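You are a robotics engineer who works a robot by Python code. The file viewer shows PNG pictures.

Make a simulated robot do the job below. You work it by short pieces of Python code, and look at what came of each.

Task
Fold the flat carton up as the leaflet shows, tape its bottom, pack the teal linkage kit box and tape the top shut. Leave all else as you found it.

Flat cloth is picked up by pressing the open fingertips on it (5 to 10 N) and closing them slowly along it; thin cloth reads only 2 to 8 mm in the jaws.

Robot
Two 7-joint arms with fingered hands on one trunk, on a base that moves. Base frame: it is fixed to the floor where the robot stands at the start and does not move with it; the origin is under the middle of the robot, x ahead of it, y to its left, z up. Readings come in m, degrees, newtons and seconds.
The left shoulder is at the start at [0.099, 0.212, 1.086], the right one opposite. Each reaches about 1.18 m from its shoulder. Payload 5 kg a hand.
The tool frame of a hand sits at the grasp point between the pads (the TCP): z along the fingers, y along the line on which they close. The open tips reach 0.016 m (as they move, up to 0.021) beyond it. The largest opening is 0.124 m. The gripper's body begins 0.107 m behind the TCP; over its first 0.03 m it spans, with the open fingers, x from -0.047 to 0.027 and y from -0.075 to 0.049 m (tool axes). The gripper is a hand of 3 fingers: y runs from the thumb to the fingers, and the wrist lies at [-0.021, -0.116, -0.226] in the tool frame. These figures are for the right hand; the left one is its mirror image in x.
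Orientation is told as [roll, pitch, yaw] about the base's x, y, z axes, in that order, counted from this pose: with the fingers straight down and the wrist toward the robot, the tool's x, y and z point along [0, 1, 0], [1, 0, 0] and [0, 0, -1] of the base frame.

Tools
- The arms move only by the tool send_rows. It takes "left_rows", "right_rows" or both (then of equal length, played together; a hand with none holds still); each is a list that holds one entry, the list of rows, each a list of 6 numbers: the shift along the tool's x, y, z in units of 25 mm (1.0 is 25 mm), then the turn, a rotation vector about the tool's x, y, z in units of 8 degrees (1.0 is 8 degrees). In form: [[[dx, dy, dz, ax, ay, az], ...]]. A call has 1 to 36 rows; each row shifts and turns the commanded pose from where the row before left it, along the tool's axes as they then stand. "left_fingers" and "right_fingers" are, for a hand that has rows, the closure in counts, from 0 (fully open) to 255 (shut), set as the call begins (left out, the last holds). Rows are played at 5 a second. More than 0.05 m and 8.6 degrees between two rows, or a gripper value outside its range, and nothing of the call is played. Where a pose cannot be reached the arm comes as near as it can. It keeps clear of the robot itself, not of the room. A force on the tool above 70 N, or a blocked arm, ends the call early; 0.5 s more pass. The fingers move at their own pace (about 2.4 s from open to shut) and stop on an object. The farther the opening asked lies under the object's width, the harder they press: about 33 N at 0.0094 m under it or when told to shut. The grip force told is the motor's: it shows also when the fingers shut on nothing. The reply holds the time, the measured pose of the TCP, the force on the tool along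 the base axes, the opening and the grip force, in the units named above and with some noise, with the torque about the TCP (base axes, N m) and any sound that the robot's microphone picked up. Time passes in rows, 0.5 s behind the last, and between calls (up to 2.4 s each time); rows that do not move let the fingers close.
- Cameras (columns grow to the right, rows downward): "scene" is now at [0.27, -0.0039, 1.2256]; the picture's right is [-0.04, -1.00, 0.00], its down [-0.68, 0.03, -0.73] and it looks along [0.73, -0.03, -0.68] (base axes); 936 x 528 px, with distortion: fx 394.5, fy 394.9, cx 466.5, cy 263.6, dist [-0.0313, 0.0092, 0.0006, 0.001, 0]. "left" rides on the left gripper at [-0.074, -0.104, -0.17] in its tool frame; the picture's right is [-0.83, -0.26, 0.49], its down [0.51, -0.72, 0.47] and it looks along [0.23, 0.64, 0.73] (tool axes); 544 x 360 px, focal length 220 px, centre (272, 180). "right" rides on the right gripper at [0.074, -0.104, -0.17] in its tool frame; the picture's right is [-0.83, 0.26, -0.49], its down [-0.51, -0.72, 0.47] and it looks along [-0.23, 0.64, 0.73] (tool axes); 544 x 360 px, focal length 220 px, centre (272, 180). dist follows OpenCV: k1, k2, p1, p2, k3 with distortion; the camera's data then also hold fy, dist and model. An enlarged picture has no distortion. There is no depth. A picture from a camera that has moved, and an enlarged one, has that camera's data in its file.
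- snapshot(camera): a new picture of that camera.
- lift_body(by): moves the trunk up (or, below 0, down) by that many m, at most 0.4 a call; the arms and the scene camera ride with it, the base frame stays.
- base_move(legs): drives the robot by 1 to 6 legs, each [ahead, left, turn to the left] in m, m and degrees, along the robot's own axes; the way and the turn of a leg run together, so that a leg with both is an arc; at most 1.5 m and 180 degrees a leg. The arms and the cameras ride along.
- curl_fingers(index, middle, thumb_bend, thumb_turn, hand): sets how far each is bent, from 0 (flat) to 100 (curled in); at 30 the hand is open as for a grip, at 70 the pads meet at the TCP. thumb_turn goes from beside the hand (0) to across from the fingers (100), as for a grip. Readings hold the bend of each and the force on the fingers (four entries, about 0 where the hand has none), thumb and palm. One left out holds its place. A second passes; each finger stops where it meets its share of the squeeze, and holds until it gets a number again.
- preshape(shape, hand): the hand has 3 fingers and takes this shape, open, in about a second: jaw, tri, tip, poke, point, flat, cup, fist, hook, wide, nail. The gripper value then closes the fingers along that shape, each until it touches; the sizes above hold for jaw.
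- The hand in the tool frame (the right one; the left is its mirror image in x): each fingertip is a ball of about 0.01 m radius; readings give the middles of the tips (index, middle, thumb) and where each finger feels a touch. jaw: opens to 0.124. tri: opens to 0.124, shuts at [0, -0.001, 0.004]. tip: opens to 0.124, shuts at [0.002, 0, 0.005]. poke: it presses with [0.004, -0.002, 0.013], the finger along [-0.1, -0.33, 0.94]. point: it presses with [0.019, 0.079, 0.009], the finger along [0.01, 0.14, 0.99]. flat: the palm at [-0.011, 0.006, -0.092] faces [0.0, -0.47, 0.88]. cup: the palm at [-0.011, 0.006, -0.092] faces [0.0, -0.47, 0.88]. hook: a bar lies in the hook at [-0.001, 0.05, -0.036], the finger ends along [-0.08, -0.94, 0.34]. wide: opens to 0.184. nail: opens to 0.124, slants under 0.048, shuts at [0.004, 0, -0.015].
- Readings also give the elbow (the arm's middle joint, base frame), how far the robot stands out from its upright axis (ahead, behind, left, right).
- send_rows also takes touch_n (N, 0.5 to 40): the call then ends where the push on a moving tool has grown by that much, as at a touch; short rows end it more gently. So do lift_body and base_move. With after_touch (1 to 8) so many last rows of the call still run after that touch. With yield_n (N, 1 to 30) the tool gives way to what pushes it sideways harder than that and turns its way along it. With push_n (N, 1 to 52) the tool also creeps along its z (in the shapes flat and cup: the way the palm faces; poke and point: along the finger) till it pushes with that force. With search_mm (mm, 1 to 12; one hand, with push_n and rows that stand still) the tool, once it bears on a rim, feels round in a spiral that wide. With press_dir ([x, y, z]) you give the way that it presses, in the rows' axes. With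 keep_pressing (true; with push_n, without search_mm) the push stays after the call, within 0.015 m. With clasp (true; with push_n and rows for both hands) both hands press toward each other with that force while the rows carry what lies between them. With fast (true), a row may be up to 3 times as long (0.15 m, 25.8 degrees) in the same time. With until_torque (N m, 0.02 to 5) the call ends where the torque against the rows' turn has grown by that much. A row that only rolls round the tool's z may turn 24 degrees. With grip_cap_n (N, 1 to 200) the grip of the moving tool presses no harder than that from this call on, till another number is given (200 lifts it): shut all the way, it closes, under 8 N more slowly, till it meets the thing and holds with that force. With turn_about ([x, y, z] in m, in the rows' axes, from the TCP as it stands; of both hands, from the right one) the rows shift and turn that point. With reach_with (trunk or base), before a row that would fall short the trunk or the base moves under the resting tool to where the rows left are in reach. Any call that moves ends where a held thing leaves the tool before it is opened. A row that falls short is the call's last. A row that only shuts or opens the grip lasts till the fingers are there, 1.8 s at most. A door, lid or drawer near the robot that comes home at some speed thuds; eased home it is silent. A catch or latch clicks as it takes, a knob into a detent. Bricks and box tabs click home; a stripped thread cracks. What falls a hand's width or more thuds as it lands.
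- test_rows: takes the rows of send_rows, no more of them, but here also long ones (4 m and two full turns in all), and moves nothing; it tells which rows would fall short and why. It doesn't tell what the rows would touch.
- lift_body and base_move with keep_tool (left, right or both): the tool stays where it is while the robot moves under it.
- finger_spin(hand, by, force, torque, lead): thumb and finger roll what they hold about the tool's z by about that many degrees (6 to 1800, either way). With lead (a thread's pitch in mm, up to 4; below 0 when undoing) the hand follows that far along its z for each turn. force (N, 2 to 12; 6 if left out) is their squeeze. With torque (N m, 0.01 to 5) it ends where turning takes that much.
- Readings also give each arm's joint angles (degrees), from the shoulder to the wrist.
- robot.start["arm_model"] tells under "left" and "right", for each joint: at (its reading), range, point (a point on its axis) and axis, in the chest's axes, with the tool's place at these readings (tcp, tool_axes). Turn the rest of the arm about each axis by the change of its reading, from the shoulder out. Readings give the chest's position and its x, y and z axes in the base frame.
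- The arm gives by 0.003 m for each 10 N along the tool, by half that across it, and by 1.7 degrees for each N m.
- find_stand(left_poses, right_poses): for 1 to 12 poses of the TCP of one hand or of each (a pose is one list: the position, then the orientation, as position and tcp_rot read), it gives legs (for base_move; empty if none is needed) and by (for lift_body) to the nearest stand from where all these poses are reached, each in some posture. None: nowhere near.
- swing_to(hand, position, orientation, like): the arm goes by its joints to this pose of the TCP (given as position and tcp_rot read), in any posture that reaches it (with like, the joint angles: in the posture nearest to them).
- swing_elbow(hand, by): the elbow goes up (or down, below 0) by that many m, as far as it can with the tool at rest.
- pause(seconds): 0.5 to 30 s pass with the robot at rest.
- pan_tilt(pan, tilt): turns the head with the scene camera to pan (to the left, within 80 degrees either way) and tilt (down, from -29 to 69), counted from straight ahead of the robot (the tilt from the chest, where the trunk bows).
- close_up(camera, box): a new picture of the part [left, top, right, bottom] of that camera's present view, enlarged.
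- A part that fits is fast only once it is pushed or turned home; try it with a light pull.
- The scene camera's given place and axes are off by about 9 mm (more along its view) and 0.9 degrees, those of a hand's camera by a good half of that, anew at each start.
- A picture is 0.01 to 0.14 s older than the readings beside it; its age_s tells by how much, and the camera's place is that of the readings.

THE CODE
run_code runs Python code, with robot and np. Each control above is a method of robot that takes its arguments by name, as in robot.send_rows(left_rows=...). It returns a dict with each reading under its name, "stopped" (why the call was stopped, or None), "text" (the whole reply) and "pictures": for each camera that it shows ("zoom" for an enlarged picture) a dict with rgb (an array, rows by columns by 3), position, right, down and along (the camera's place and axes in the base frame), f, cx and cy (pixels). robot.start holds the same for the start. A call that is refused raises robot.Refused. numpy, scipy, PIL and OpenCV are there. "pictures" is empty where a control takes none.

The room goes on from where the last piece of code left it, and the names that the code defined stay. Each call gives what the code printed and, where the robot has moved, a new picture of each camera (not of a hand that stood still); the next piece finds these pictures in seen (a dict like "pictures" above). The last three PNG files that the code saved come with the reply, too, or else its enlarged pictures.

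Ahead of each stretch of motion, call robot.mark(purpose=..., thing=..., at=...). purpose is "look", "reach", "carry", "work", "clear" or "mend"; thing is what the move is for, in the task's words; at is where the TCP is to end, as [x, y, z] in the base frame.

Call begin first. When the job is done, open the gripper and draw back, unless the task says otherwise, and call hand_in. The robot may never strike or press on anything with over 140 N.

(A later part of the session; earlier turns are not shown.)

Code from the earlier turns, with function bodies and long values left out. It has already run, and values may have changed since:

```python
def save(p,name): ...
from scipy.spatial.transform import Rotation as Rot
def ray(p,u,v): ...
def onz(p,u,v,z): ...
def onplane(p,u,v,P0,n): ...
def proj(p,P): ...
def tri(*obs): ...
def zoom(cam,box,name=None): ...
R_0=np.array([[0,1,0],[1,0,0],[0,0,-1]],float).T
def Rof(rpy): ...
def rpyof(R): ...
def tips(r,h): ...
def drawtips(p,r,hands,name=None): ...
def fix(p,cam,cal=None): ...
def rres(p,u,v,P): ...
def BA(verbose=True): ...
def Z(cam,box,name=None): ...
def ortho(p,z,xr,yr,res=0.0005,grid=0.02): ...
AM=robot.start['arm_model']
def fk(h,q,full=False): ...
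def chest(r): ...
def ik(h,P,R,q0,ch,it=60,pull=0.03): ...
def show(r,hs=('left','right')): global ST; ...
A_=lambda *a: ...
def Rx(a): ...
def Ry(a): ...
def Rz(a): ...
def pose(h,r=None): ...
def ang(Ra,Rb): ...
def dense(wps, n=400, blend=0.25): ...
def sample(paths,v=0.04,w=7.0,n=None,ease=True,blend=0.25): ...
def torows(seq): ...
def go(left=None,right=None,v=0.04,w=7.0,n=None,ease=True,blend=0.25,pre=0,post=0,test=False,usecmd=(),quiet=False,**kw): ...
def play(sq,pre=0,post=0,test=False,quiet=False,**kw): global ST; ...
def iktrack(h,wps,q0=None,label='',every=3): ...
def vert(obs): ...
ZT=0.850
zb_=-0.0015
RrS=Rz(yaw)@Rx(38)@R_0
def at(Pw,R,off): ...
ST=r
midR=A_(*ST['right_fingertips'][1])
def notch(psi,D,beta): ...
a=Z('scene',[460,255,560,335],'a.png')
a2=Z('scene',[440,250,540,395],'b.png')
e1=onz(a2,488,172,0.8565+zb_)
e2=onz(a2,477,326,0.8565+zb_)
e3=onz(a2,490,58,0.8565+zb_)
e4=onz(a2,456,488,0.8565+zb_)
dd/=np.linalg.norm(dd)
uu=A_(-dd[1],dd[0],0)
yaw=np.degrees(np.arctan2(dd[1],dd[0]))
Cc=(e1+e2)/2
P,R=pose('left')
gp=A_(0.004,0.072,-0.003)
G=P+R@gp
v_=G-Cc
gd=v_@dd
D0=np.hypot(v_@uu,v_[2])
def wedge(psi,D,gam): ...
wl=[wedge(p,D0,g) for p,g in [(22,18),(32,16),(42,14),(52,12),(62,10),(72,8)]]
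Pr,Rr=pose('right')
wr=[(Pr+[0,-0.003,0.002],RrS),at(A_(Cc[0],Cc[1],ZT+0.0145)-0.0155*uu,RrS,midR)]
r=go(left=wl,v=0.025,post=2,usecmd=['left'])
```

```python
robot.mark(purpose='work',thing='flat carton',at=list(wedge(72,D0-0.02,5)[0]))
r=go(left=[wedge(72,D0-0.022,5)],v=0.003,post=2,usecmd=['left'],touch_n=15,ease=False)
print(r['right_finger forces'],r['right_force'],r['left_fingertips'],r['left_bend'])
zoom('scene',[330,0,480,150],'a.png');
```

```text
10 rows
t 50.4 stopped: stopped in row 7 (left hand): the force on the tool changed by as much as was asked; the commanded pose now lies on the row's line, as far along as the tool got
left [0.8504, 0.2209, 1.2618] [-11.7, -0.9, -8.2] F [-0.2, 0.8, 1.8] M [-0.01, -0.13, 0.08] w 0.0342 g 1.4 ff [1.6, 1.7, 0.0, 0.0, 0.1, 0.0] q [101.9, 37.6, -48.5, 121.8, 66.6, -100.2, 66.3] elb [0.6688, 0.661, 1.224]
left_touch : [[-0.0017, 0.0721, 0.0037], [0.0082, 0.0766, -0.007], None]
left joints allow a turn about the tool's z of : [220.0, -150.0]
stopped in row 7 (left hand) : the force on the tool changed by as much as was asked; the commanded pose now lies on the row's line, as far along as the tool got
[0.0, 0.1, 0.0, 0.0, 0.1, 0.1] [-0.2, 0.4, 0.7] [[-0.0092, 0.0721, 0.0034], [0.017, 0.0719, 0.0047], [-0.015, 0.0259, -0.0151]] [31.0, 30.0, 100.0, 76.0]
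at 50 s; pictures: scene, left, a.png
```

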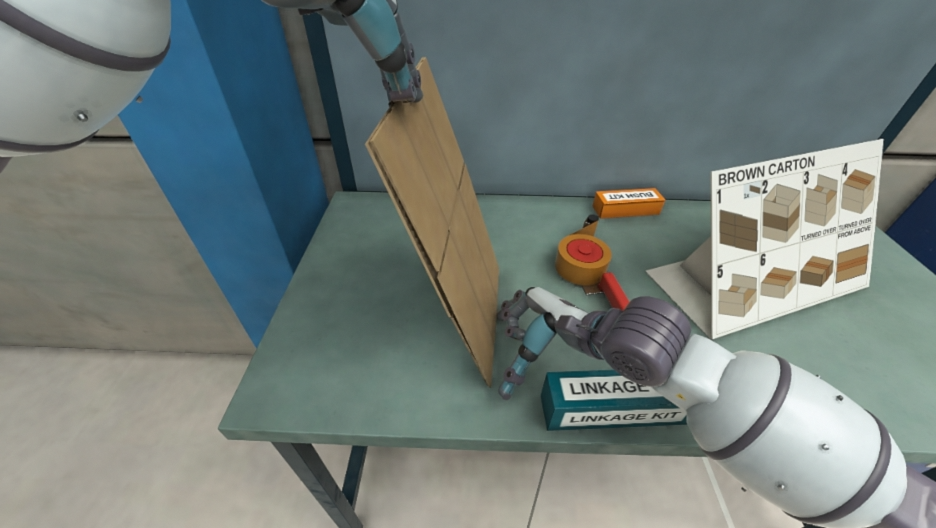

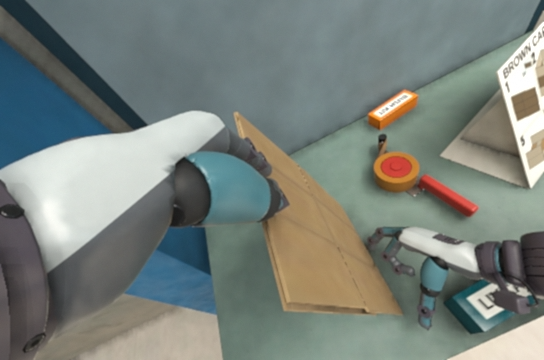

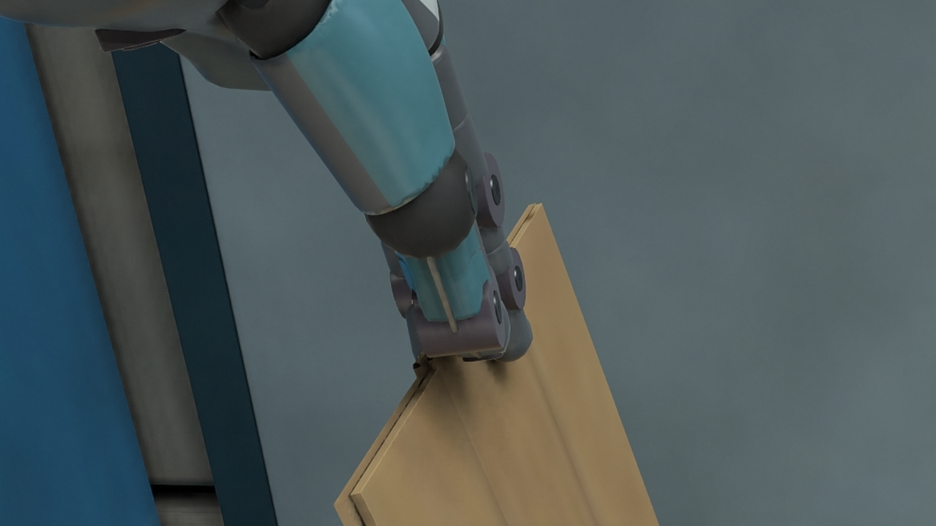

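```python
zz=A_(0,0,1)
def Rfrom(y,z):
    z=np.array(z,float);z/=np.linalg.norm(z);y=np.array(y,float);y=y-z*(y@z);y/=np.linalg.norm(y);return np.array([np.cross(y,z),y,z]).T
psi=72;e_=np.cos(np.radians(psi))*uu+np.sin(np.radians(psi))*zz;n_=-np.sin(np.radians(psi))*uu+np.cos(np.radians(psi))*zz
slit=Cc+0.22*e_-0.14*dd;print(slit)
Rp=Rfrom(-n_,dd)
ST0=ST
for dx in (0,-0.10,-0.15):
    ST=dict(ST0);ST['chest position']=list(np.array(ST0['chest position'])+[dx,0,0])
    print('dx',dx)
    Pm=Cc+0.128*zz-0.11*dd
    q=iktrack('right',[pose('right'),(slit-0.08*dd+0.1*n_,Rp),(slit+0.02*n_-0.02*dd,Rp),(Pm,Rfrom(uu,dd)),(A_(0.86,0.09,1.12),Rfrom(uu,-zz))],label='R',every=6)
    q=iktrack('left',[pose('left'),(Pm+0.28*uu+0.15*zz,Rfrom(-uu,dd)),(Pm+0.18*uu,Rfrom(-uu,dd)),(A_(0.86,0.27,1.12),Rfrom(-uu,-zz))],label='L',every=6)
ST=ST0
a=Z('scene',[395,200,495,340],'a.png');b=Z('left',[250,240,420,340],'b.png')
```

```text
092] q [ 134.   45. -134.  144. -164.   81. -154.] err 0.129 29.2 elb [ 0.52 -0.35  1.38] wr [0.51 0.03 1.16]
R 21 [0.682 0.092 1.093] q [ 143.   36. -145.  144. -164.   85. -148.] err 0.142 33.0 elb [ 0.54 -0.3   1.45] wr [0.5  0.04 1.16]
R 22 [0.682 0.093 1.093] q [ 148.   25. -147.  144. -164.   88. -141.] err 0.097 30.5 elb [ 0.56 -0.22  1.51] wr [0.5  0.07 1.17]
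R 23 [0.701 0.116 1.088] q [ 149.   16. -147.  144. -164.   88. -137.] err 0.061 25.9 elb [ 0.57 -0.15  1.53] wr [0.49 0.1  1.17]
R 24 [0.728 0.143 1.08 ] q [ 148.   13. -147.  144. -164.   86. -136.] err 0.062 23.4 elb [ 0.58 -0.12  1.53] wr [0.48 0.11 1.16]
R 25 [0.756 0.159 1.065] q [ 147.   11. -147.  142. -164.   85. -134.] err 0.074 23.9 elb [ 0.59 -0.1   1.51] wr [0.49 0.12 1.14]
R 26 [0.772 0.142 1.034] q [ 144.    7. -147.  139. -164.   89. -124.] err 0.057 26.7 elb [ 0.6  -0.07  1.5 ] wr [0.49 0.14 1.12]
R 27 [0.783 0.12  1.002] q [ 143.   -1. -147.  137. -164.   94. -109.] err 0.076 26.3 elb [ 0.61 -0.01  1.49] wr [0.48 0.17 1.1 ]
R 28 [0.795 0.103 0.981] q [ 145.  -16. -147.  136. -164.  101.  -85.] err 0.185 25.3 elb [0.58 0.12 1.49] wr [0.44 0.21 1.08]
R 29 [0.803 0.101 0.981] q [ 145.   -5. -147.  136. -164.   91.  -92.] err 0.132 27.0 elb [0.6  0.03 1.5 ] wr [0.48 0.18 1.11]
R 30 [0.81  0.099 0.982] q [ 138.   25. -147.  136. -164.   74. -120.] err 0.110 37.5 elb [ 0.59 -0.22  1.43] wr [0.54 0.07 1.1 ]
R 31 [0.818 0.097 0.983] q [ 109.   53. -112.  132. -164.   51. -159.] err 0.107 28.0 elb [ 0.49 -0.39  1.24] wr [0.58 0.02 1.1 ]
R 32 [0.825 0.096 0.985] q [  94.   54.  -91.  128. -164.   45. -172.] err 0.041 14.0 elb [ 0.47 -0.4   1.17] wr [0.62 0.01 1.11]
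R 33 [0.831 0.094 0.989] q [ 107.   54. -103.  125. -164.   40. -171.] err 0.006 1.7 elb [ 0.49 -0.4   1.24] wr [0.64 0.01 1.14]
R 36 [0.848 0.092 1.014] q [ 143.   41. -137.  116. -134.   18. -163.] err 0.000 0.0 elb [ 0.52 -0.33  1.44] wr [ 0.72 -0.01  1.21]
R 37 [0.852 0.091 1.027] q [ 155.   29. -147.  113. -131.    2. -151.] err 0.064 5.4 elb [ 0.52 -0.25  1.54] wr [0.75 0.02 1.27]
R 38 [0.855 0.091 1.044] q [ 159.   24. -147.  109. -157.  -10. -116.] err 0.128 10.8 elb [ 0.51 -0.21  1.58] wr [0.76 0.05 1.32]
R 39 [0.858 0.09  1.065] q [ 160.   23. -147.  105. -164.  -20. -100.] err 0.137 10.8 elb [ 0.51 -0.2   1.58] wr [0.79 0.05 1.35]
R 40 [0.859 0.09  1.09 ] q [ 161.   22. -147.  100. -164.  -31.  -93.] err 0.145 11.8 elb [ 0.51 -0.19  1.59] wr [0.82 0.05 1.38]
R 41 [0.86 0.09 1.12] q [ 160.   21. -147.   94. -164.  -42.  -87.] err 0.142 12.2 elb [ 0.51 -0.18  1.59] wr [0.84 0.04 1.4 ]
L 0 [0.85  0.221 1.262] q [111.  38. -62. 107.  69. -87.  60.] err 0.000 0.0 elb [0.57 0.66 1.28] wr [0.74 0.3  1.48]
L 6 [0.849 0.331 1.246] q [111.  56. -69. 122.  53. -67.  32.] err 0.000 0.0 elb [0.48 0.77 1.28] wr [0.67 0.39 1.41]
L 12 [0.845 0.373 1.202] q [ 92.  68. -64. 131.  30. -40.   5.] err 0.000 0.0 elb [0.38 0.82 1.22] wr [0.62 0.46 1.29]
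L 18 [0.838 0.38  1.136] q [ 67.  72. -54. 126.  -6.  -5.  -8.] err 0.000 0.0 elb [0.32 0.84 1.17] wr [0.63 0.53 1.16]
L 24 [0.823 0.279 0.981] q [ 59.  58. -60. 122. -12. -12. -15.] err 0.000 0.0 elb [0.36 0.78 1.06] wr [0.62 0.43 1.03]
L 30 [0.831 0.272 1.003] q [100.  56. -85. 116.  77. -34. -52.] err 0.000 0.0 elb [0.47 0.77 1.21] wr [0.72 0.41 1.19]
L 36 [0.86 0.27 1.12] q [104.  38. -67.  86. 110. -83. -51.] err 0.000 0.0 elb [0.57 0.66 1.23] wr [0.9  0.38 1.35]
dx -0.15
R 0 [0.829 0.081 0.877] q [  62.   45.  -49.  103. -129.   45. -120.] err 0.000 0.0 elb [ 0.37 -0.35  1.01] wr [ 0.71 -0.07  1.04]
R 6 [0.739 0.082 0.998] q [  87.   57.  -73.  128. -147.   57. -120.] err 0.000 0.0 elb [ 0.39 -0.41  1.16] wr [ 0.59 -0.02  1.18]
R 12 [0.696 0.084 1.064] q [ 106.   56.  -92.  140. -161.   68. -138.] err 0.000 0.0 elb [ 0.42 -0.41  1.24] wr [0.5  0.03 1.22]
R 14 [0.689 0.085 1.076] q [ 110.   55.  -97.  143. -164.   70. -145.] err 0.012 2.7 elb [ 0.43 -0.4   1.26] wr [0.48 0.04 1.21]
R 15 [0.687 0.086 1.08 ] q [ 110.   54.  -99.  144. -164.   70. -150.] err 0.025 5.7 elb [ 0.43 -0.4   1.26] wr [0.47 0.04 1.21]
R 16 [0.685 0.087 1.084] q [ 111.   54. -101.  144. -164.   71. -155.] err 0.036 8.9 elb [ 0.44 -0.4   1.26] wr [0.47 0.04 1.2 ]
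R 17 [0.684 0.087 1.087] q [ 111.   54. -103.  144. -164.   71. -159.] err 0.049 12.2 elb [ 0.44 -0.4   1.26] wr [0.47 0.04 1.2 ]
R 18 [0.683 0.088 1.089] q [ 112.   54. -105.  144. -164.   71. -164.] err 0.063 15.7 elb [ 0.44 -0.4   1.26] wr [0.46 0.04 1.19]
R 19 [0.682 0.089 1.091] q [ 113.   54. -107.  144. -164.   71. -168.] err 0.078 19.2 elb [ 0.44 -0.4   1.27] wr [0.46 0.04 1.18]
R 20 [0.682 0.091 1.092] q [ 114.   54. -110.  144. -164.   71. -172.] err 0.093 23.1 elb [ 0.44 -0.4   1.27] wr [0.46 0.03 1.17]
R 21 [0.682 0.092 1.093] q [ 119.   52. -117.  144. -164.   72. -172.] err 0.111 27.7 elb [ 0.45 -0.39  1.3 ] wr [0.46 0.03 1.16]
R 22 [0.682 0.093 1.093] q [ 125.   50. -126.  144. -164.   73. -172.] err 0.129 32.2 elb [ 0.46 -0.38  1.33] wr [0.45 0.03 1.15]
R 23 [0.701 0.116 1.088] q [ 126.   45. -127.  144. -164.   73. -172.] err 0.127 30.7 elb [ 0.48 -0.35  1.34] wr [0.45 0.05 1.15]
R 24 [0.728 0.143 1.08 ] q [ 126.   41. -126.  142. -164.   72. -172.] err 0.125 28.6 elb [ 0.51 -0.32  1.34] wr [0.46 0.08 1.15]
R 25 [0.756 0.159 1.065] q [ 126.   37. -127.  137. -164.   71. -168.] err 0.130 29.9 elb [ 0.52 -0.29  1.35] wr [0.49 0.09 1.13]
R 26 [0.772 0.142 1.034] q [ 121.   40. -127.  136. -164.   71. -164.] err 0.168 38.6 elb [ 0.51 -0.32  1.31] wr [0.48 0.07 1.1 ]
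R 27 [0.783 0.12  1.002] q [ 113.   46. -123.  136. -164.   69. -163.] err 0.200 46.2 elb [ 0.49 -0.35  1.26] wr [0.48 0.05 1.08]
R 28 [0.795 0.103 0.981] q [  99.   52. -110.  136. -164.   63. -165.] err 0.221 52.4 elb [ 0.44 -0.39  1.19] wr [0.47 0.04 1.06]
R 29 [0.803 0.101 0.981] q [  80.   52.  -84.  130. -164.   51. -172.] err 0.157 43.3 elb [ 0.4  -0.39  1.1 ] wr [0.52 0.04 1.07]
R 30 [0.81  0.099 0.982] q [  80.   51.  -80.  126. -164.   47. -172.] err 0.109 34.6 elb [ 0.4  -0.38  1.11] wr [0.56 0.03 1.08]
R 31 [0.818 0.097 0.983] q [  88.   52.  -85.  123. -164.   43. -172.] err 0.069 23.6 elb [ 0.42 -0.39  1.14] wr [0.59 0.02 1.09]
R 32 [0.825 0.096 0.985] q [  98.   52.  -94.  121. -164.   40. -172.] err 0.032 11.8 elb [ 0.44 -0.39  1.19] wr [0.62 0.01 1.11]
R 33 [0.831 0.094 0.989] q [ 112.   50. -108.  118. -164.   35. -169.] err 0.002 0.7 elb [ 0.46 -0.38  1.26] wr [0.64 0.01 1.14]
R 36 [0.848 0.092 1.014] q [ 146.   34. -143.  108. -135.    9. -157.] err 0.000 0.0 elb [ 0.49 -0.28  1.47] wr [ 0.72 -0.01  1.21]
R 37 [0.852 0.091 1.027] q [ 154.   24. -147.  105. -144.   -4. -135.] err 0.095 7.7 elb [ 0.49 -0.21  1.54] wr [0.74 0.04 1.28]
R 38 [0.855 0.091 1.044] q [ 155.   23. -147.  101. -164.  -14. -108.] err 0.113 8.9 elb [ 0.48 -0.2   1.55] wr [0.77 0.04 1.31]
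R 39 [0.858 0.09  1.065] q [ 156.   21. -147.   96. -164.  -25.  -99.] err 0.132 10.6 elb [ 0.48 -0.18  1.56] wr [0.79 0.05 1.34]
R 40 [0.859 0.09  1.09 ] q [ 156.   20. -147.   90. -164.  -36.  -92.] err 0.137 11.7 elb [ 0.49 -0.17  1.57] wr [0.82 0.04 1.37]
R 41 [0.86 0.09 1.12] q [ 156.   19. -147.   84. -164.  -47.  -86.] err 0.132 12.2 elb [ 0.49 -0.17  1.56] wr [0.85 0.03 1.4 ]
L 0 [0.85  0.221 1.262] q [110.  35. -61.  99.  67. -86.  55.] err 0.000 0.0 elb [0.54 0.64 1.27] wr [0.74 0.3  1.48]
L 6 [0.849 0.331 1.246] q [110.  52. -68. 115.  53. -65.  27.] err 0.000 0.0 elb [0.45 0.75 1.27] wr [0.67 0.39 1.41]
L 12 [0.845 0.373 1.202] q [ 93.  64. -63. 123.  32. -38.   1.] err 0.000 0.0 elb [0.36 0.81 1.21] wr [0.62 0.46 1.29]
L 18 [0.838 0.38  1.136] q [ 75.  68. -61. 119.   8.  -2. -20.] err 0.000 0.0 elb [0.3  0.82 1.16] wr [0.63 0.53 1.16]
L 24 [0.823 0.279 0.981] q [ 63.  55. -61. 115.   2.  -9. -27.] err 0.000 0.0 elb [0.34 0.76 1.06] wr [0.62 0.43 1.03]
L 30 [0.831 0.272 1.003] q [101.  53. -85. 109.  84. -34. -59.] err 0.000 0.0 elb [0.44 0.75 1.21] wr [0.72 0.41 1.19]
L 36 [0.86 0.27 1.12] q [105.  33. -67.  75. 109. -86. -56.] err 0.000 0.0 elb [0.55 0.62 1.23] wr [0.9  0.38 1.35]
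at 50 s; pictures: a.png, b.png
```

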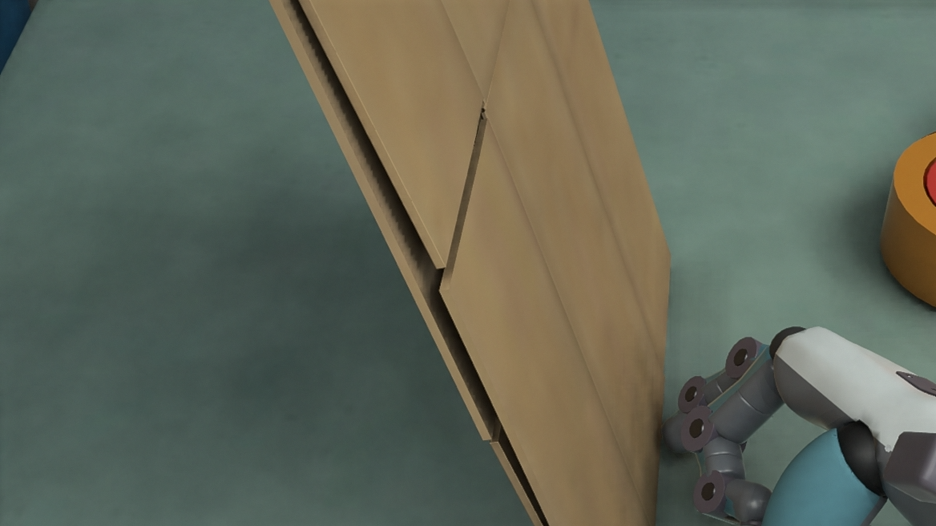

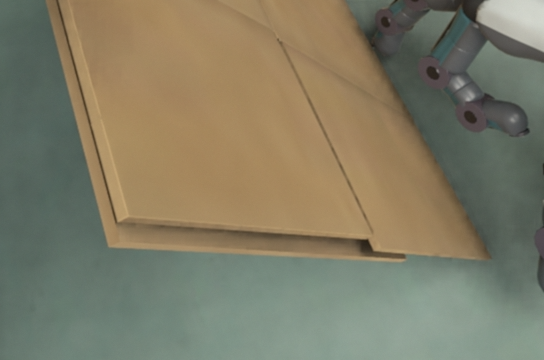

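```python
def track(h,wps,q0,ch=None,verbose=False):
    q=np.array(q0,float);rg=np.array(AM[h]['range']);ch=ch or chest(ST)
    seq=sample({h:wps},ease=False)[h];E=0;Q=[];EL=[]
    for i,(P,R) in enumerate(seq):
        q,e,a,pts=ik(h,P,R,q,ch,it=60 if i==0 else 20);E=max(E,e+a*0.003);Q.append(q);EL.append(pts[3])
    Q=np.array(Q);m=np.minimum(Q-rg[:,0],rg[:,1]-Q).min(0)
    print(h,'err %.3f'%E,'margin',m.round(0),'q0',Q[0].round(0),'qN',Q[-1].round(0),'elb',EL[0].round(2),EL[-1].round(2))
    return Q
cp,cR=chest(ST)
for dx in (0,-0.10,-0.15,-0.2):
    ch=(cp+[dx,0,0],cR);print('dx',dx)
    Pm=Cc+0.128*zz-0.11*dd
    for yw in (0,20):
        Rp=Rfrom(-n_,dd*np.cos(np.radians(yw))-n_*np.sin(np.radians(yw)))
        track('right',[at(slit-0.05*dd,Rp,[0,0.06,0.005]),at(slit,Rp,[0,0.06,0.005]),(slit+0.05*n_+0.02*dd,Rp),(Pm,Rfrom(uu,dd)),(A_(0.86,0.09,1.12),Rfrom(uu,-zz))],[60,50,-50,120,20,-30,0],ch)
```

```text
dx 0
right err 0.180 margin [ 76.  69.  84.   0.  66.  37. 127.] q0 [ 50.  49. -63. 144. -19. -71. -44.] qN [ 94.  47. -57. 110.  98. -78. -22.] elb [ 0.44 -0.37  0.98] [ 0.62 -0.36  1.18]
right err 0.141 margin [ 75.  70.  82.   0.  66.  37. 129.] q0 [ 64.  66. -65. 144.   6. -41. -40.] qN [ 95.  47. -57. 110.  98. -78. -22.] elb [ 0.44 -0.45  1.12] [ 0.62 -0.36  1.18]
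dx -0.1
right err 0.026 margin [ 71.  63.  83.   0.  65.  36. 131.] q0 [ 63.  48. -64. 144.  -9. -65. -40.] qN [ 99.  40. -60.  93.  99. -79. -32.] elb [ 0.41 -0.36  1.02] [ 0.56 -0.31  1.2 ]
right err 0.000 margin [ 72.  62.  78.   3.  66.  36. 125.] q0 [ 75.  61. -68. 141.  16. -35. -44.] qN [ 98.  39. -59.  93.  98. -79. -31.] elb [ 0.39 -0.43  1.13] [ 0.56 -0.31  1.19]
dx -0.15
right err 0.000 margin [ 69.  59.  83.   4.  65.  35. 131.] q0 [ 67.  47. -64. 140.  -6. -60. -39.] qN [101.  36. -61.  83.  99. -80. -37.] elb [ 0.38 -0.36  1.04] [ 0.53 -0.28  1.21]
right err 0.000 margin [ 70.  58.  75.  10.  66.  34. 122.] q0 [ 80.  59. -71. 134.  20. -31. -46.] qN [100.  35. -60.  83.  98. -81. -37.] elb [ 0.36 -0.42  1.14] [ 0.53 -0.28  1.2 ]
dx -0.2
right err 0.000 margin [ 67.  54.  82.  10.  65.  34. 129.] q0 [ 71.  47. -65. 134.  -3. -56. -39.] qN [103.  31. -62.  72.  99. -81. -43.] elb [ 0.35 -0.36  1.05] [ 0.5  -0.25  1.22]
right err 0.000 margin [ 68.  53.  72.  17.  66.  33. 119.] q0 [ 84.  57. -73. 127.  24. -27. -49.] qN [102.  30. -60.  72.  98. -82. -43.] elb [ 0.34 -0.41  1.15] [ 0.5  -0.25  1.21]
at 50 s; pictures: none, as the robot has not moved
```

```python
ch=(cp+[-0.15,0,0],cR)
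Pa=A_(0.74,-0.16,1.10);Ra=Rz(10)@Rx(35)@R_0
qa=track('right',[pose('right'),(Pa,Ra)],ST['right_joint angles'])[-1]
slit=Cc+0.258*e_-0.14*dd
Rp=Rfrom(-n_,dd*np.cos(np.radians(10))-n_*np.sin(np.radians(10)))
Pb,_=at(slit-0.10*dd+0.08*n_,Rp,[0,0.06,0.005])
qb,e,a_,pts=ik('right',Pb,Rp,[70,55,-65,135,5,-45,-40],ch);print(Pb,qb.round(0),e,a_,rpyof(Rp))
for t in np.linspace(0,1,11):
    P,R,pts,_=fk('right',qa+(qb-qa)*t,True);print(round(t,1),(ch[1]@P+ch[0]).round(3),'tips',(ch[1]@(P+R@[0,0.08,0.015])+ch[0]).round(2),(ch[1]@(P+R@[0,-0.1,0.0])+ch[0]).round(2),'wr',(ch[1]@pts[5]+ch[0]).round(2))
```

```text
right err 0.000 margin [102.  47.  96.  13.  23.  66.  10.] q0 [  43.   52.  -39.  124. -141.   49. -110.] qN [  68.  100.  -51.  127.  -64.   36. -162.] elb [ 0.41 -0.4   1.  ] [ 0.25 -0.51  1.34]
[0.6633 0.0698 1.1416] [ 72.  66. -59. 144.  14. -46. -40.] 0.05046303944858227 4.57581967121718 [-86.7707  17.7174  91.6183]
0.0 [ 0.59 -0.16  1.1 ] tips [ 0.67 -0.14  1.09] [ 0.49 -0.18  1.1 ] wr [ 0.5  -0.32  1.27]
0.1 [ 0.607 -0.097  1.136] tips [ 0.69 -0.08  1.12] [ 0.51 -0.1   1.14] wr [ 0.51 -0.3   1.26]
0.2 [ 0.624 -0.051  1.176] tips [ 0.7  -0.04  1.16] [ 0.53 -0.05  1.2 ] wr [ 0.51 -0.27  1.24]
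0.3 [ 0.642 -0.022  1.214] tips [ 0.72 -0.01  1.18] [ 0.55 -0.02  1.25] wr [ 0.51 -0.24  1.23]
0.4 [ 0.662 -0.007  1.244] tips [0.73 0.01 1.2 ] [ 0.58 -0.01  1.3 ] wr [ 0.51 -0.21  1.22]
0.5 [ 0.683 -0.001  1.259] tips [0.74 0.02 1.21] [ 0.62 -0.02  1.33] wr [ 0.51 -0.18  1.21]
0.6 [0.702 0.001 1.258] tips [0.75 0.04 1.2 ] [ 0.65 -0.04  1.34] wr [ 0.51 -0.15  1.21]
0.7 [0.717 0.003 1.241] tips [0.75 0.05 1.19] [ 0.68 -0.05  1.32] wr [ 0.5  -0.13  1.2 ]
0.8 [0.723 0.009 1.211] tips [0.75 0.07 1.17] [ 0.7  -0.06  1.28] wr [ 0.49 -0.1   1.2 ]
0.9 [0.719 0.022 1.171] tips [0.74 0.09 1.13] [ 0.71 -0.06  1.22] wr [ 0.48 -0.07  1.2 ]
1.0 [0.701 0.039 1.127] tips [0.72 0.11 1.1 ] [ 0.7  -0.06  1.16] wr [ 0.47 -0.05  1.2 ]
at 50 s; pictures: none, as the robot has not moved
```

```python
robot.mark(purpose='reach',thing='near flap of the carton',at=[0.70,0.07,1.13])
P,R=pose('right')
r=go(right=[(P+[0,-0.04,0.05],R),(A_(0.80,-0.13,1.09),Rz(5)@Rx(38)@R_0)],right_fingers=60)
r=robot.base_move(legs=[[-0.2,0,0]],keep_tool='left');show(r);print(r['robot x, y, heading'],r['left_fingertips'],r['right_fingertips'],r['right_shape'],r['right_bend'])
```

```text
10 rows
t 52.9 stopped: None
right [0.8008, -0.1284, 1.0936] [37.5, -0.2, 4.8] F [0.4, -0.4, -0.3] M [0.0, -0.02, 0.0] w 0.0 g 0.0 ff [0.1, 0.0, 0.1, 0.0, 0.1, 0.0] q [39.5, 91.2, -19.8, 124.6, -78.9, 36.4, -144.0] elb [0.3127, -0.5092, 1.2887]
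left_touch : [[-0.0008, 0.0718, 0.0043], [0.0085, 0.0785, -0.0081], None]
right joints allow a turn about the tool's z of : [330.0, -10.0]
t 57.6 stopped: None
left [0.854, 0.2223, 1.2606] [-11.8, -0.3, -9.1] F [0.5, 0.7, 1.2] M [-0.02, -0.07, 0.07] w 0.034 g 2.4 ff [1.6, 2.0, 0.0, 0.0, 0.1, 0.0] q [104.6, 28.5, -51.7, 90.2, 61.4, -89.4, 45.3] elb [0.5124, 0.5964, 1.2381]
right [0.6018, -0.1273, 1.0923] [37.5, -0.2, 4.8] F [0.4, 0.6, -0.5] M [0.0, -0.01, 0.0] w 0.0 g 0.0 ff [0.0, 0.0, 0.1, 0.1, 0.0, 0.0] q [39.5, 91.1, -19.9, 124.6, -79.0, 36.4, -144.0] elb [0.1132, -0.5091, 1.2883]
left_touch : [[-0.0011, 0.0723, 0.0042], [0.008, 0.0771, -0.0076], None]
[0.0188, 0.1795, -0.1] [[-0.0092, 0.0721, 0.0034], [0.0173, 0.0717, 0.0046], [-0.0167, 0.0284, -0.0161]] [[0.0038, 0.0015, 0.0044], [-0.0132, -0.0036, -0.0569], [0.0085, -0.0041, -0.0501]] poke [71.0, 93.0, 100.0, 100.0]
at 58 s; pictures: scene, right
```

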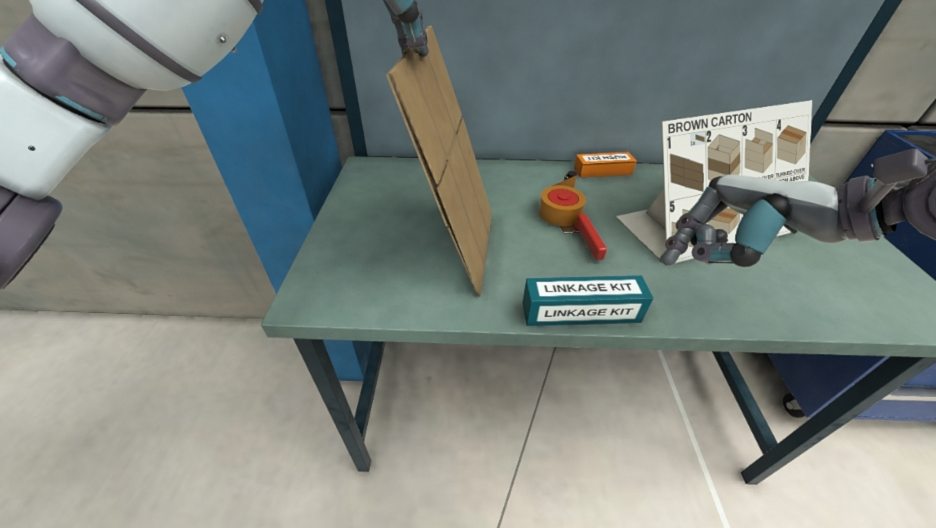

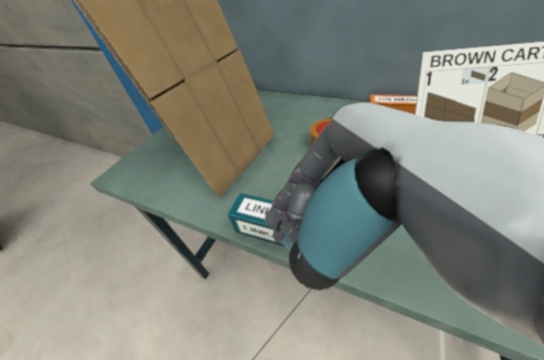

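```python
zoom('scene',[650,200,770,280],'a.png')
ch=chest(ST)
Pb,_=at(slit-0.06*dd+0.06*n_,Rp,[0,0.06,0.005])
qb,e,a_,pts=ik('right',Pb,Rp,[70,55,-65,135,5,-45,-40],ch);print(Pb,qb.round(0),e,a_)
qa=np.array(ST['right_joint angles'])
for t in np.linspace(0,1,6):
    P,R,pts,_=fk('right',qa+(qb-qa)*t,True);print(round(t,1),(ch[1]@P+ch[0]).round(3),'tips',(ch[1]@(P+R@[0,0.08,0.015])+ch[0]).round(2),'wr',(ch[1]@pts[5]+ch[0]).round(2))
if e<0.002:
    r=robot.preshape(shape='jaw',hand='right')
    r=robot.swing_to(hand='right',position=list(Pb),orientation=list(rpyof(Rp)),like=list(qb));show(r);print(r['right_bend'],r['right_fingertips'])
    b=Z('scene',[400,130,600,280],'b.png')
```

```text
[0.7058 0.0824 1.1354] [ 77.  59. -61. 136.  18. -41. -45.] 4.896716022766798e-16 4.365036421804216e-14
0.0 [ 0.602 -0.128  1.093] tips [ 0.68 -0.11  1.08] wr [ 0.5  -0.29  1.26]
0.2 [ 0.617 -0.034  1.179] tips [ 0.69 -0.02  1.16] wr [ 0.5  -0.25  1.23]
0.4 [ 0.65  -0.004  1.255] tips [0.72 0.02 1.22] wr [ 0.5  -0.21  1.21]
0.6 [0.694 0.002 1.272] tips [0.74 0.05 1.22] wr [ 0.5  -0.15  1.2 ]
0.8 [0.724 0.027 1.223] tips [0.75 0.09 1.18] wr [ 0.5  -0.09  1.2 ]
1.0 [0.706 0.082 1.135] tips [0.72 0.16 1.11] wr [ 0.48 -0.02  1.2 ]
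t 62.0 stopped: None
left [0.8538, 0.2225, 1.2611] [-11.8, -0.4, -9.1] F [1.0, 0.3, 2.1] M [-0.02, -0.13, 0.08] w 0.0342 g 2.2 ff [1.7, 2.3, 0.1, 0.0, 0.1, 0.0] q [104.4, 28.5, -51.8, 90.2, 61.3, -89.2, 45.2] elb [0.5119, 0.5943, 1.2371]
right [0.7058, 0.0826, 1.1343] [-86.6, 17.9, 91.6] F [-0.4, 0.6, 0.3] M [0.0, -0.02, -0.04] w 0.1157 g 0.1 ff [0.0, 0.0, 0.1, 0.0, 0.0, 0.0] q [87.4, 61.1, -73.3, 136.1, 13.9, -39.9, -36.6] elb [0.3219, -0.432, 1.1767]
left_touch : [[-0.0014, 0.072, 0.0045], [0.008, 0.0799, -0.0103], None]
[31.0, 30.0, 34.0, 97.0] [[0.0092, 0.0705, 0.0037], [-0.0158, 0.0721, 0.0048], [-0.001, -0.0727, 0.0016]]
at 62 s; pictures: scene, right, a.png, b.png
```

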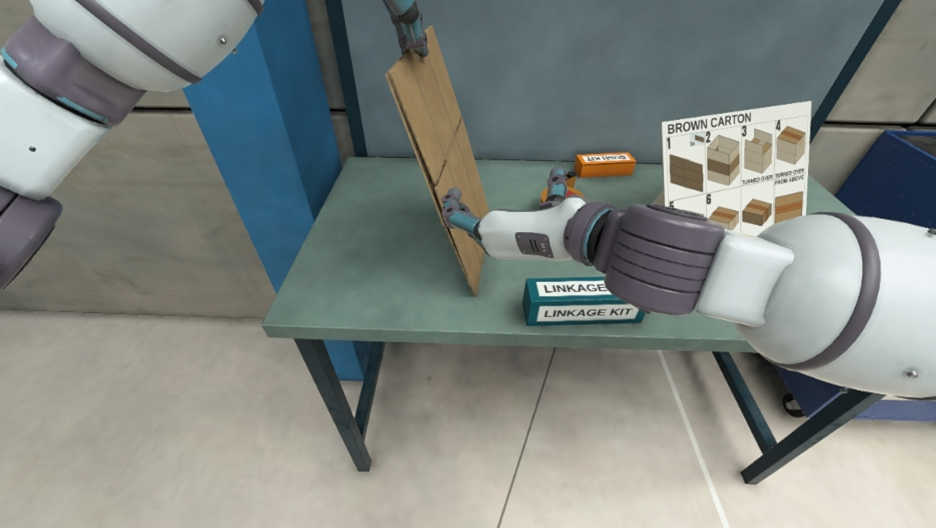

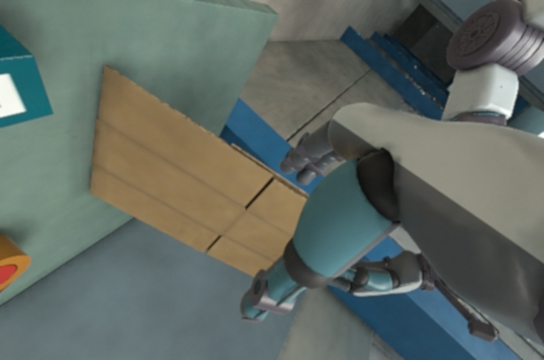

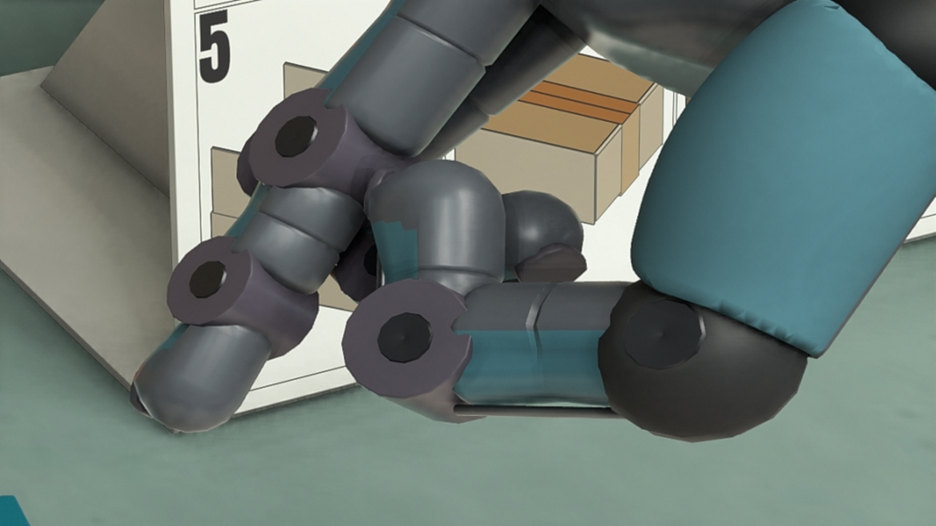

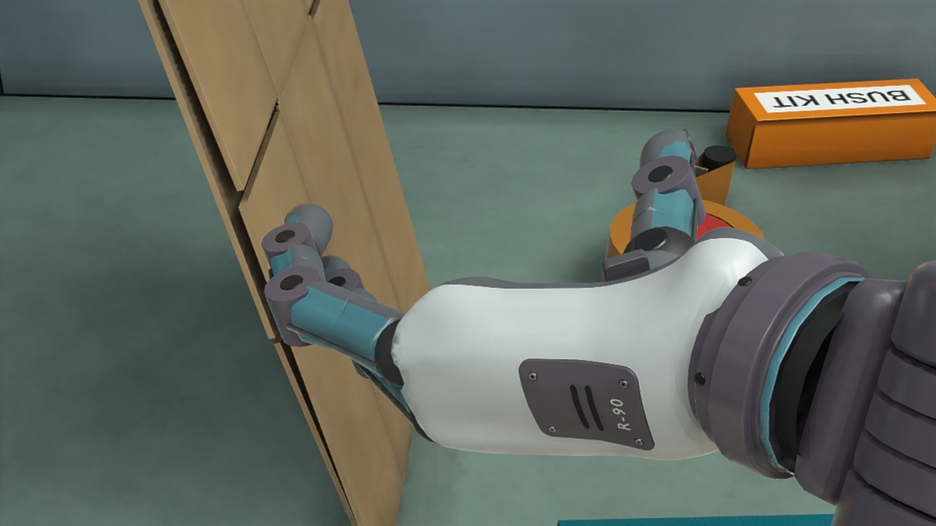

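```python
a=Z('scene',[415,160,475,240],'a.png');b=Z('right',[220,125,320,215],'b.png');c=Z('left',[250,240,420,340],'c.png')
```

```text
at 65 s; pictures: a.png, b.png, c.png
```

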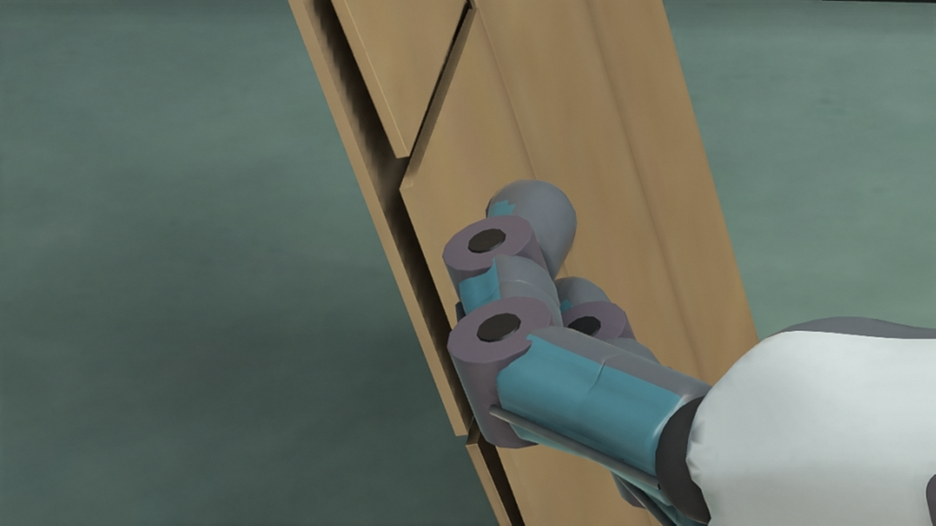

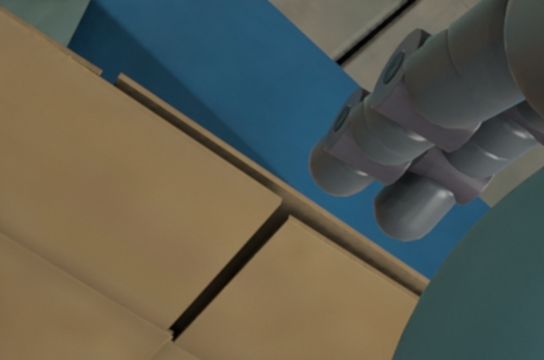

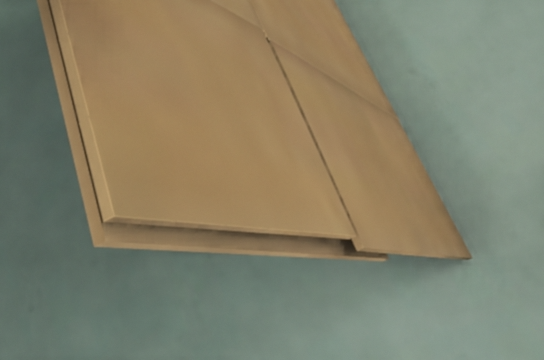

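```python
Wk,e1=tri((a,408,157),(b,289,217),(c,353,235));Lk,e2=tri((a,413,188),(b,283,201),(c,358,249));Bk,e3=tri((a,467,435),(b,118,84),(c,386,258))
print(Wk,e1,Lk,e2,Bk,e3)
print('scene+right only',tri((a,408,157),(b,289,217)),tri((a,413,188),(b,283,201)),tri((a,467,435),(b,118,84)))
print('tip mid seen',tri((a,531,221),(b,408,208)),tips(ST,'right'))
print([proj(a,t) for t in tips(ST,'right')[:2]],[proj(b,t) for t in tips(ST,'right')[:2]])
Ss=fix(seen['scene'],'scene')
for X in (Wk,Lk,Bk): print((X-Cc)@e_,(X-Cc)@n_,(X-Cc)@dd)
```

```text
[0.7773 0.1856 1.1034] [0.0003, 0.0005, 0.0006] [0.7731 0.1856 1.0975] [0.0007, 0.0003, 0.0005] [0.7719 0.1731 1.0241] [0.0011, 0.0018, 0.0009]
scene+right only (array([0.7774, 0.186 , 1.1033]), [0.0003, 0.0003]) (array([0.7723, 0.185 , 1.0977]), [0.0003, 0.0003]) (array([0.7736, 0.1735, 1.0234]), [0.0013, 0.0013])
tip mid seen (array([0.7101, 0.1575, 1.1278]), [0.0003, 0.0003]) [[0.7072 0.1469 1.1037]
 [0.7095 0.1561 1.1269]
 [0.7094 0.0138 1.1575]]
[array([579.9226, 321.2629]), array([537.0386, 227.552 ])] [array([338.0501, 165.481 ]), array([405.0652, 208.1533])]
0.2624100730529985 0.0026124102523902002 -0.13977470267720848
0.2565850345201392 0.0014034623017200188 -0.14391895864223272
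0.18291094924802692 -0.009368200218118974 -0.14323215669173822
at 65 s; pictures: none, as the robot has not moved
```

```python
P,R=pose('right')
def intool(p,u,v,x): 
    return R.T@(onplane(p,u,v,P+R@A_(x,0,0),R[:,0])-P)
print('DIP',intool(a,487,240,-0.027),'PIP',intool(a,498,327,-0.028),'tip',intool(a,531,221,-0.016),'tip edges',intool(a,577,215,-0.016),intool(a,486,215,-0.016),intool(a,531,180,-0.016))
bb=Z('scene',[400,130,600,280],'b.png')
for n,(u,v,x) in dict(mcp=(392,345,-0.02),mcp_in=(412,305,-0.02),back1=(432,440,-0.015),back2=(560,455,-0.015),palm1=(470,280,-0.015),palm2=(560,284,-0.015),palm3=(640,276,-0.015),thIP=(660,173,-0.012),thMCP=(652,242,-0.012),thtip=(668,152,0)).items(): print(n,intool(bb,u,v,x))
```

```text
DIP [-0.027   0.0801 -0.0143] PIP [-0.028   0.0782 -0.051 ] tip [-0.016   0.0733  0.008 ] tip edges [-0.016   0.0629  0.0045] [-0.016   0.0835  0.0167] [-0.016   0.0727  0.026 ]
mcp [-0.02    0.0453 -0.0985]
mcp_in [-0.02    0.0361 -0.078 ]
back1 [-0.015   0.0376 -0.1487]
back2 [-0.015  -0.     -0.1724]
palm1 [-0.015   0.0144 -0.0654]
palm2 [-0.015  -0.0157 -0.0844]
palm3 [-0.015  -0.042  -0.0935]
thIP [-0.012  -0.0638 -0.0275]
thMCP [-0.012  -0.0508 -0.071 ]
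thtip [-0.     -0.0729  0.0062]
at 67 s; pictures: b.png
```

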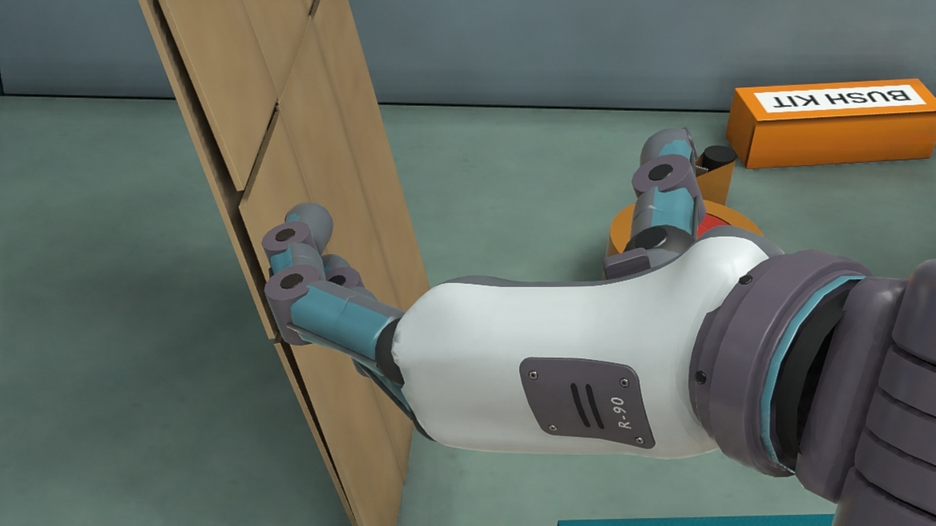

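```python
def rotabout(Pp,Rr,c,axis,deg):
    Q=Rot.from_rotvec(np.array(axis)/np.linalg.norm(axis)*np.radians(deg)).as_matrix();return (c+Q@(Pp-c),Q@Rr)
P,R=pose('left')
Cb=Cc-0.005*n_;Cb[2]=ZT+0.002
wl=[rotabout(P-0.003*e_*k/2,R,Cb,dd,7*k) for k in (1,2)]
psi=86;e_=np.cos(np.radians(psi))*uu+np.sin(np.radians(psi))*zz;n_=-np.sin(np.radians(psi))*uu+np.cos(np.radians(psi))*zz
Rp=Rfrom(-n_,dd*np.cos(np.radians(10))-n_*np.sin(np.radians(10)))
fmid=A_(-0.0033,0.0713,0.0043)
tgt=Cb+0.158*e_-0.144*dd
wr=[at(tgt-0.035*dd,Rp,fmid)]
robot.mark(purpose='reach',thing='near flap of the carton',at=list(wr[0][0]))
r=go(left=wl,right=wr,v=0.02,post=2)
print(r['left_fingertips'],r['left_bend'])
a=Z('scene',[425,170,505,270],'a.png');b=Z('right',[220,115,330,215],'b.png');c=Z('left',[250,230,420,340],'c.png')
```

```text
11 rows
t 69.7 stopped: None
left [0.8362, 0.1189, 1.2762] [2.1, -0.4, -9.4] F [-0.5, 0.0, 3.3] M [-0.02, -0.18, 0.06] w 0.0336 g 2.5 ff [2.0, 2.4, 0.0, 0.0, 0.0, 0.0] q [112.1, 16.7, -60.5, 86.4, 54.0, -97.6, 47.7] elb [0.5498, 0.5022, 1.2925]
right [0.726, 0.0584, 1.0107] [-89.7, 3.8, 91.1] F [-0.3, -1.0, 0.1] M [0.01, -0.02, -0.02] w 0.1157 g 0.1 ff [0.0, 0.1, 0.0, 0.0, 0.0, 0.1] q [55.2, 57.8, -56.1, 125.4, -23.1, -20.6, -12.4] elb [0.2455, -0.4223, 1.0501]
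left_mean force : [0.05, -0.03, 2.41]
left_touch : [[-0.0006, 0.0721, 0.0041], [0.0081, 0.0808, -0.0118], None]
right_mean force : [0.09, -0.24, 0.23]
left joints allow a turn about the tool's z of : [120.0, -110.0]
right joints allow a turn about the tool's z of : [270.0, -170.0]
[[-0.0092, 0.0721, 0.0034], [0.0166, 0.0721, 0.0039], [-0.0167, 0.0284, -0.0161]] [31.0, 30.0, 100.0, 73.0]
at 71 s; pictures: scene, right, left, a.png, b.png, c.png
```

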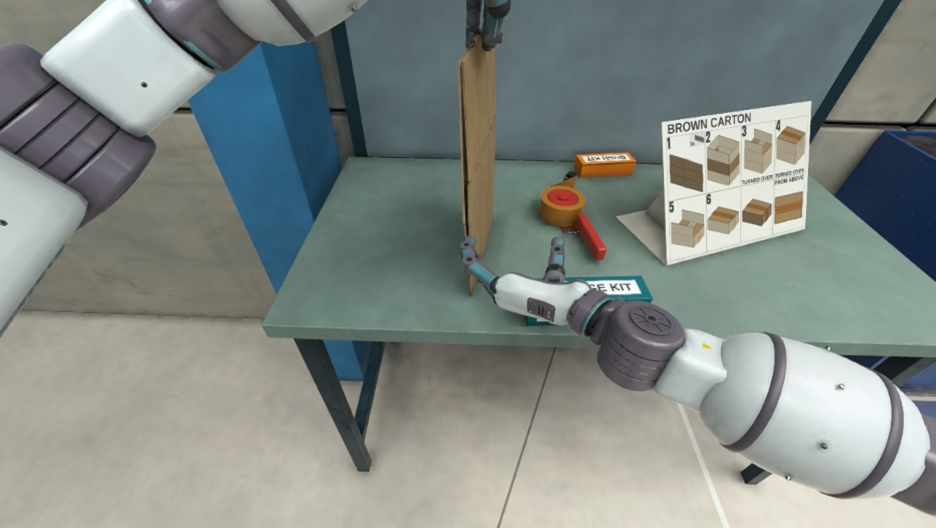

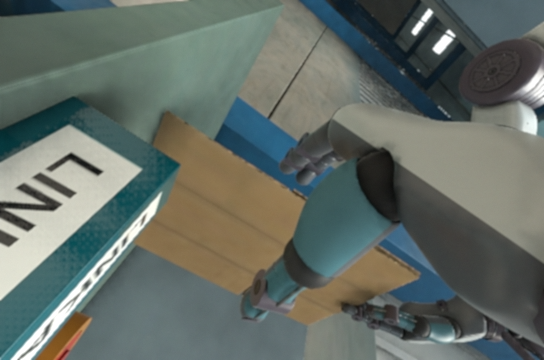

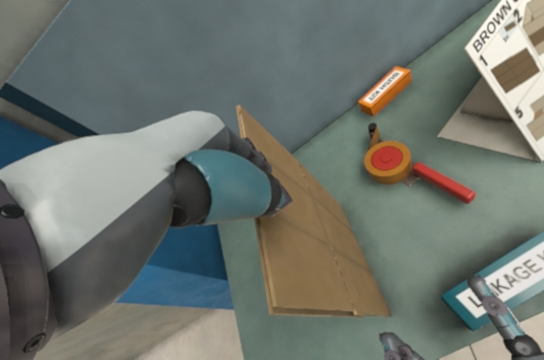

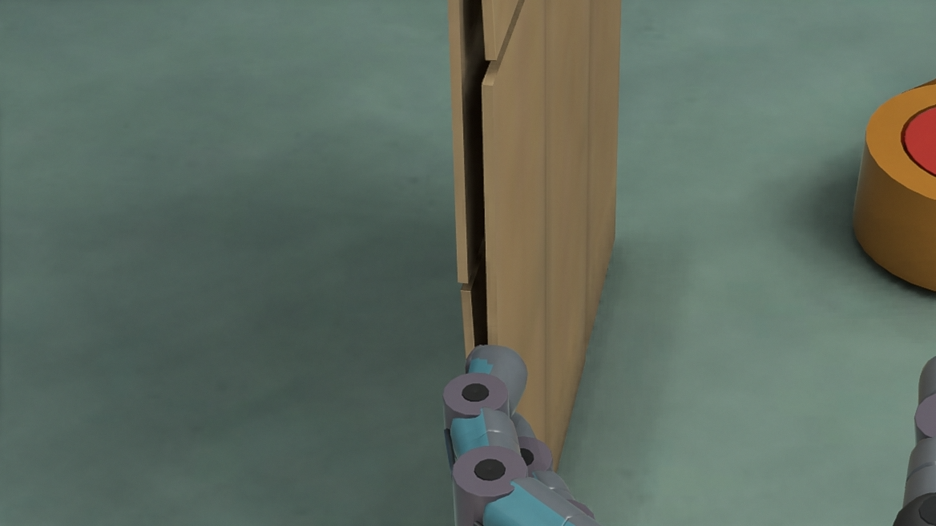

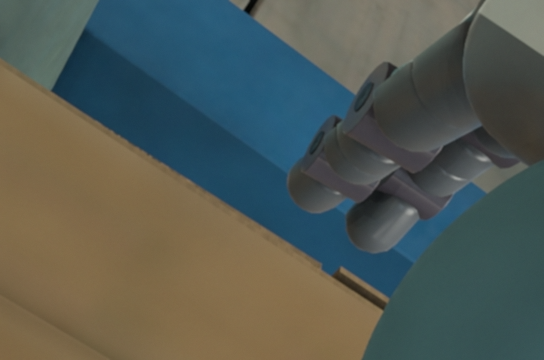

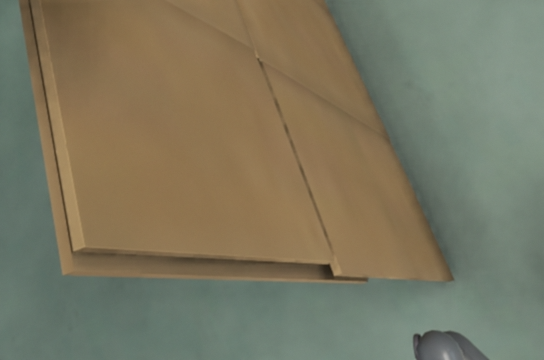

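```python
Bk,e3=tri((a,468,283),(b,336,276),(c,368,279));Lk,e2=tri((a,494,85),(c,341,276));print(Bk,e3,Lk,e2)
def rel(X): return np.array([(X-Cb)@e_,(X-Cb)@n_,(X-Cb)@dd]).round(4)
print('botL inner corner',rel(Bk),'topL outer corner',rel(Lk))
Pd=Cb-0.144*dd
for nm,(u,v) in dict(topL_in=(487,335),topL_out=(498,335),botW_in=(474,335),botW_out=(466,335),tip=(498,375)).items(): print(nm,rel(onplane(a,u,v,Pd if nm!='tip' else Pd-0.035*dd,dd)))
print('edge by right cam',rel(onplane(b,250,232,Cb+0.006*n_,n_)))
print('tips',[rel(t) for t in tips(ST,'right')])
```

```text
[0.7668 0.1385 1.032 ] [0.0011, 0.0018, 0.0008] [0.7631 0.1328 1.1074] [0.0006, 0.0006]
botL inner corner [ 0.1814 -0.0131 -0.1429] topL outer corner [ 0.2562 -0.0016 -0.1457]
topL_in [ 0.1602 -0.0088 -0.144 ]
topL_out [ 0.1603 -0.0052 -0.144 ]
botW_in [ 0.1601 -0.0132 -0.144 ]
botW_out [ 0.16   -0.0158 -0.144 ]
tip [ 0.172 -0.001 -0.179]
edge by right cam [ 0.14    0.006  -0.1525]
tips [array([ 0.1451,  0.0006, -0.1793]), array([ 0.1702, -0.0011, -0.1787]), array([ 0.155 ,  0.142 , -0.1567])]
at 71 s; pictures: none, as the robot has not moved
```

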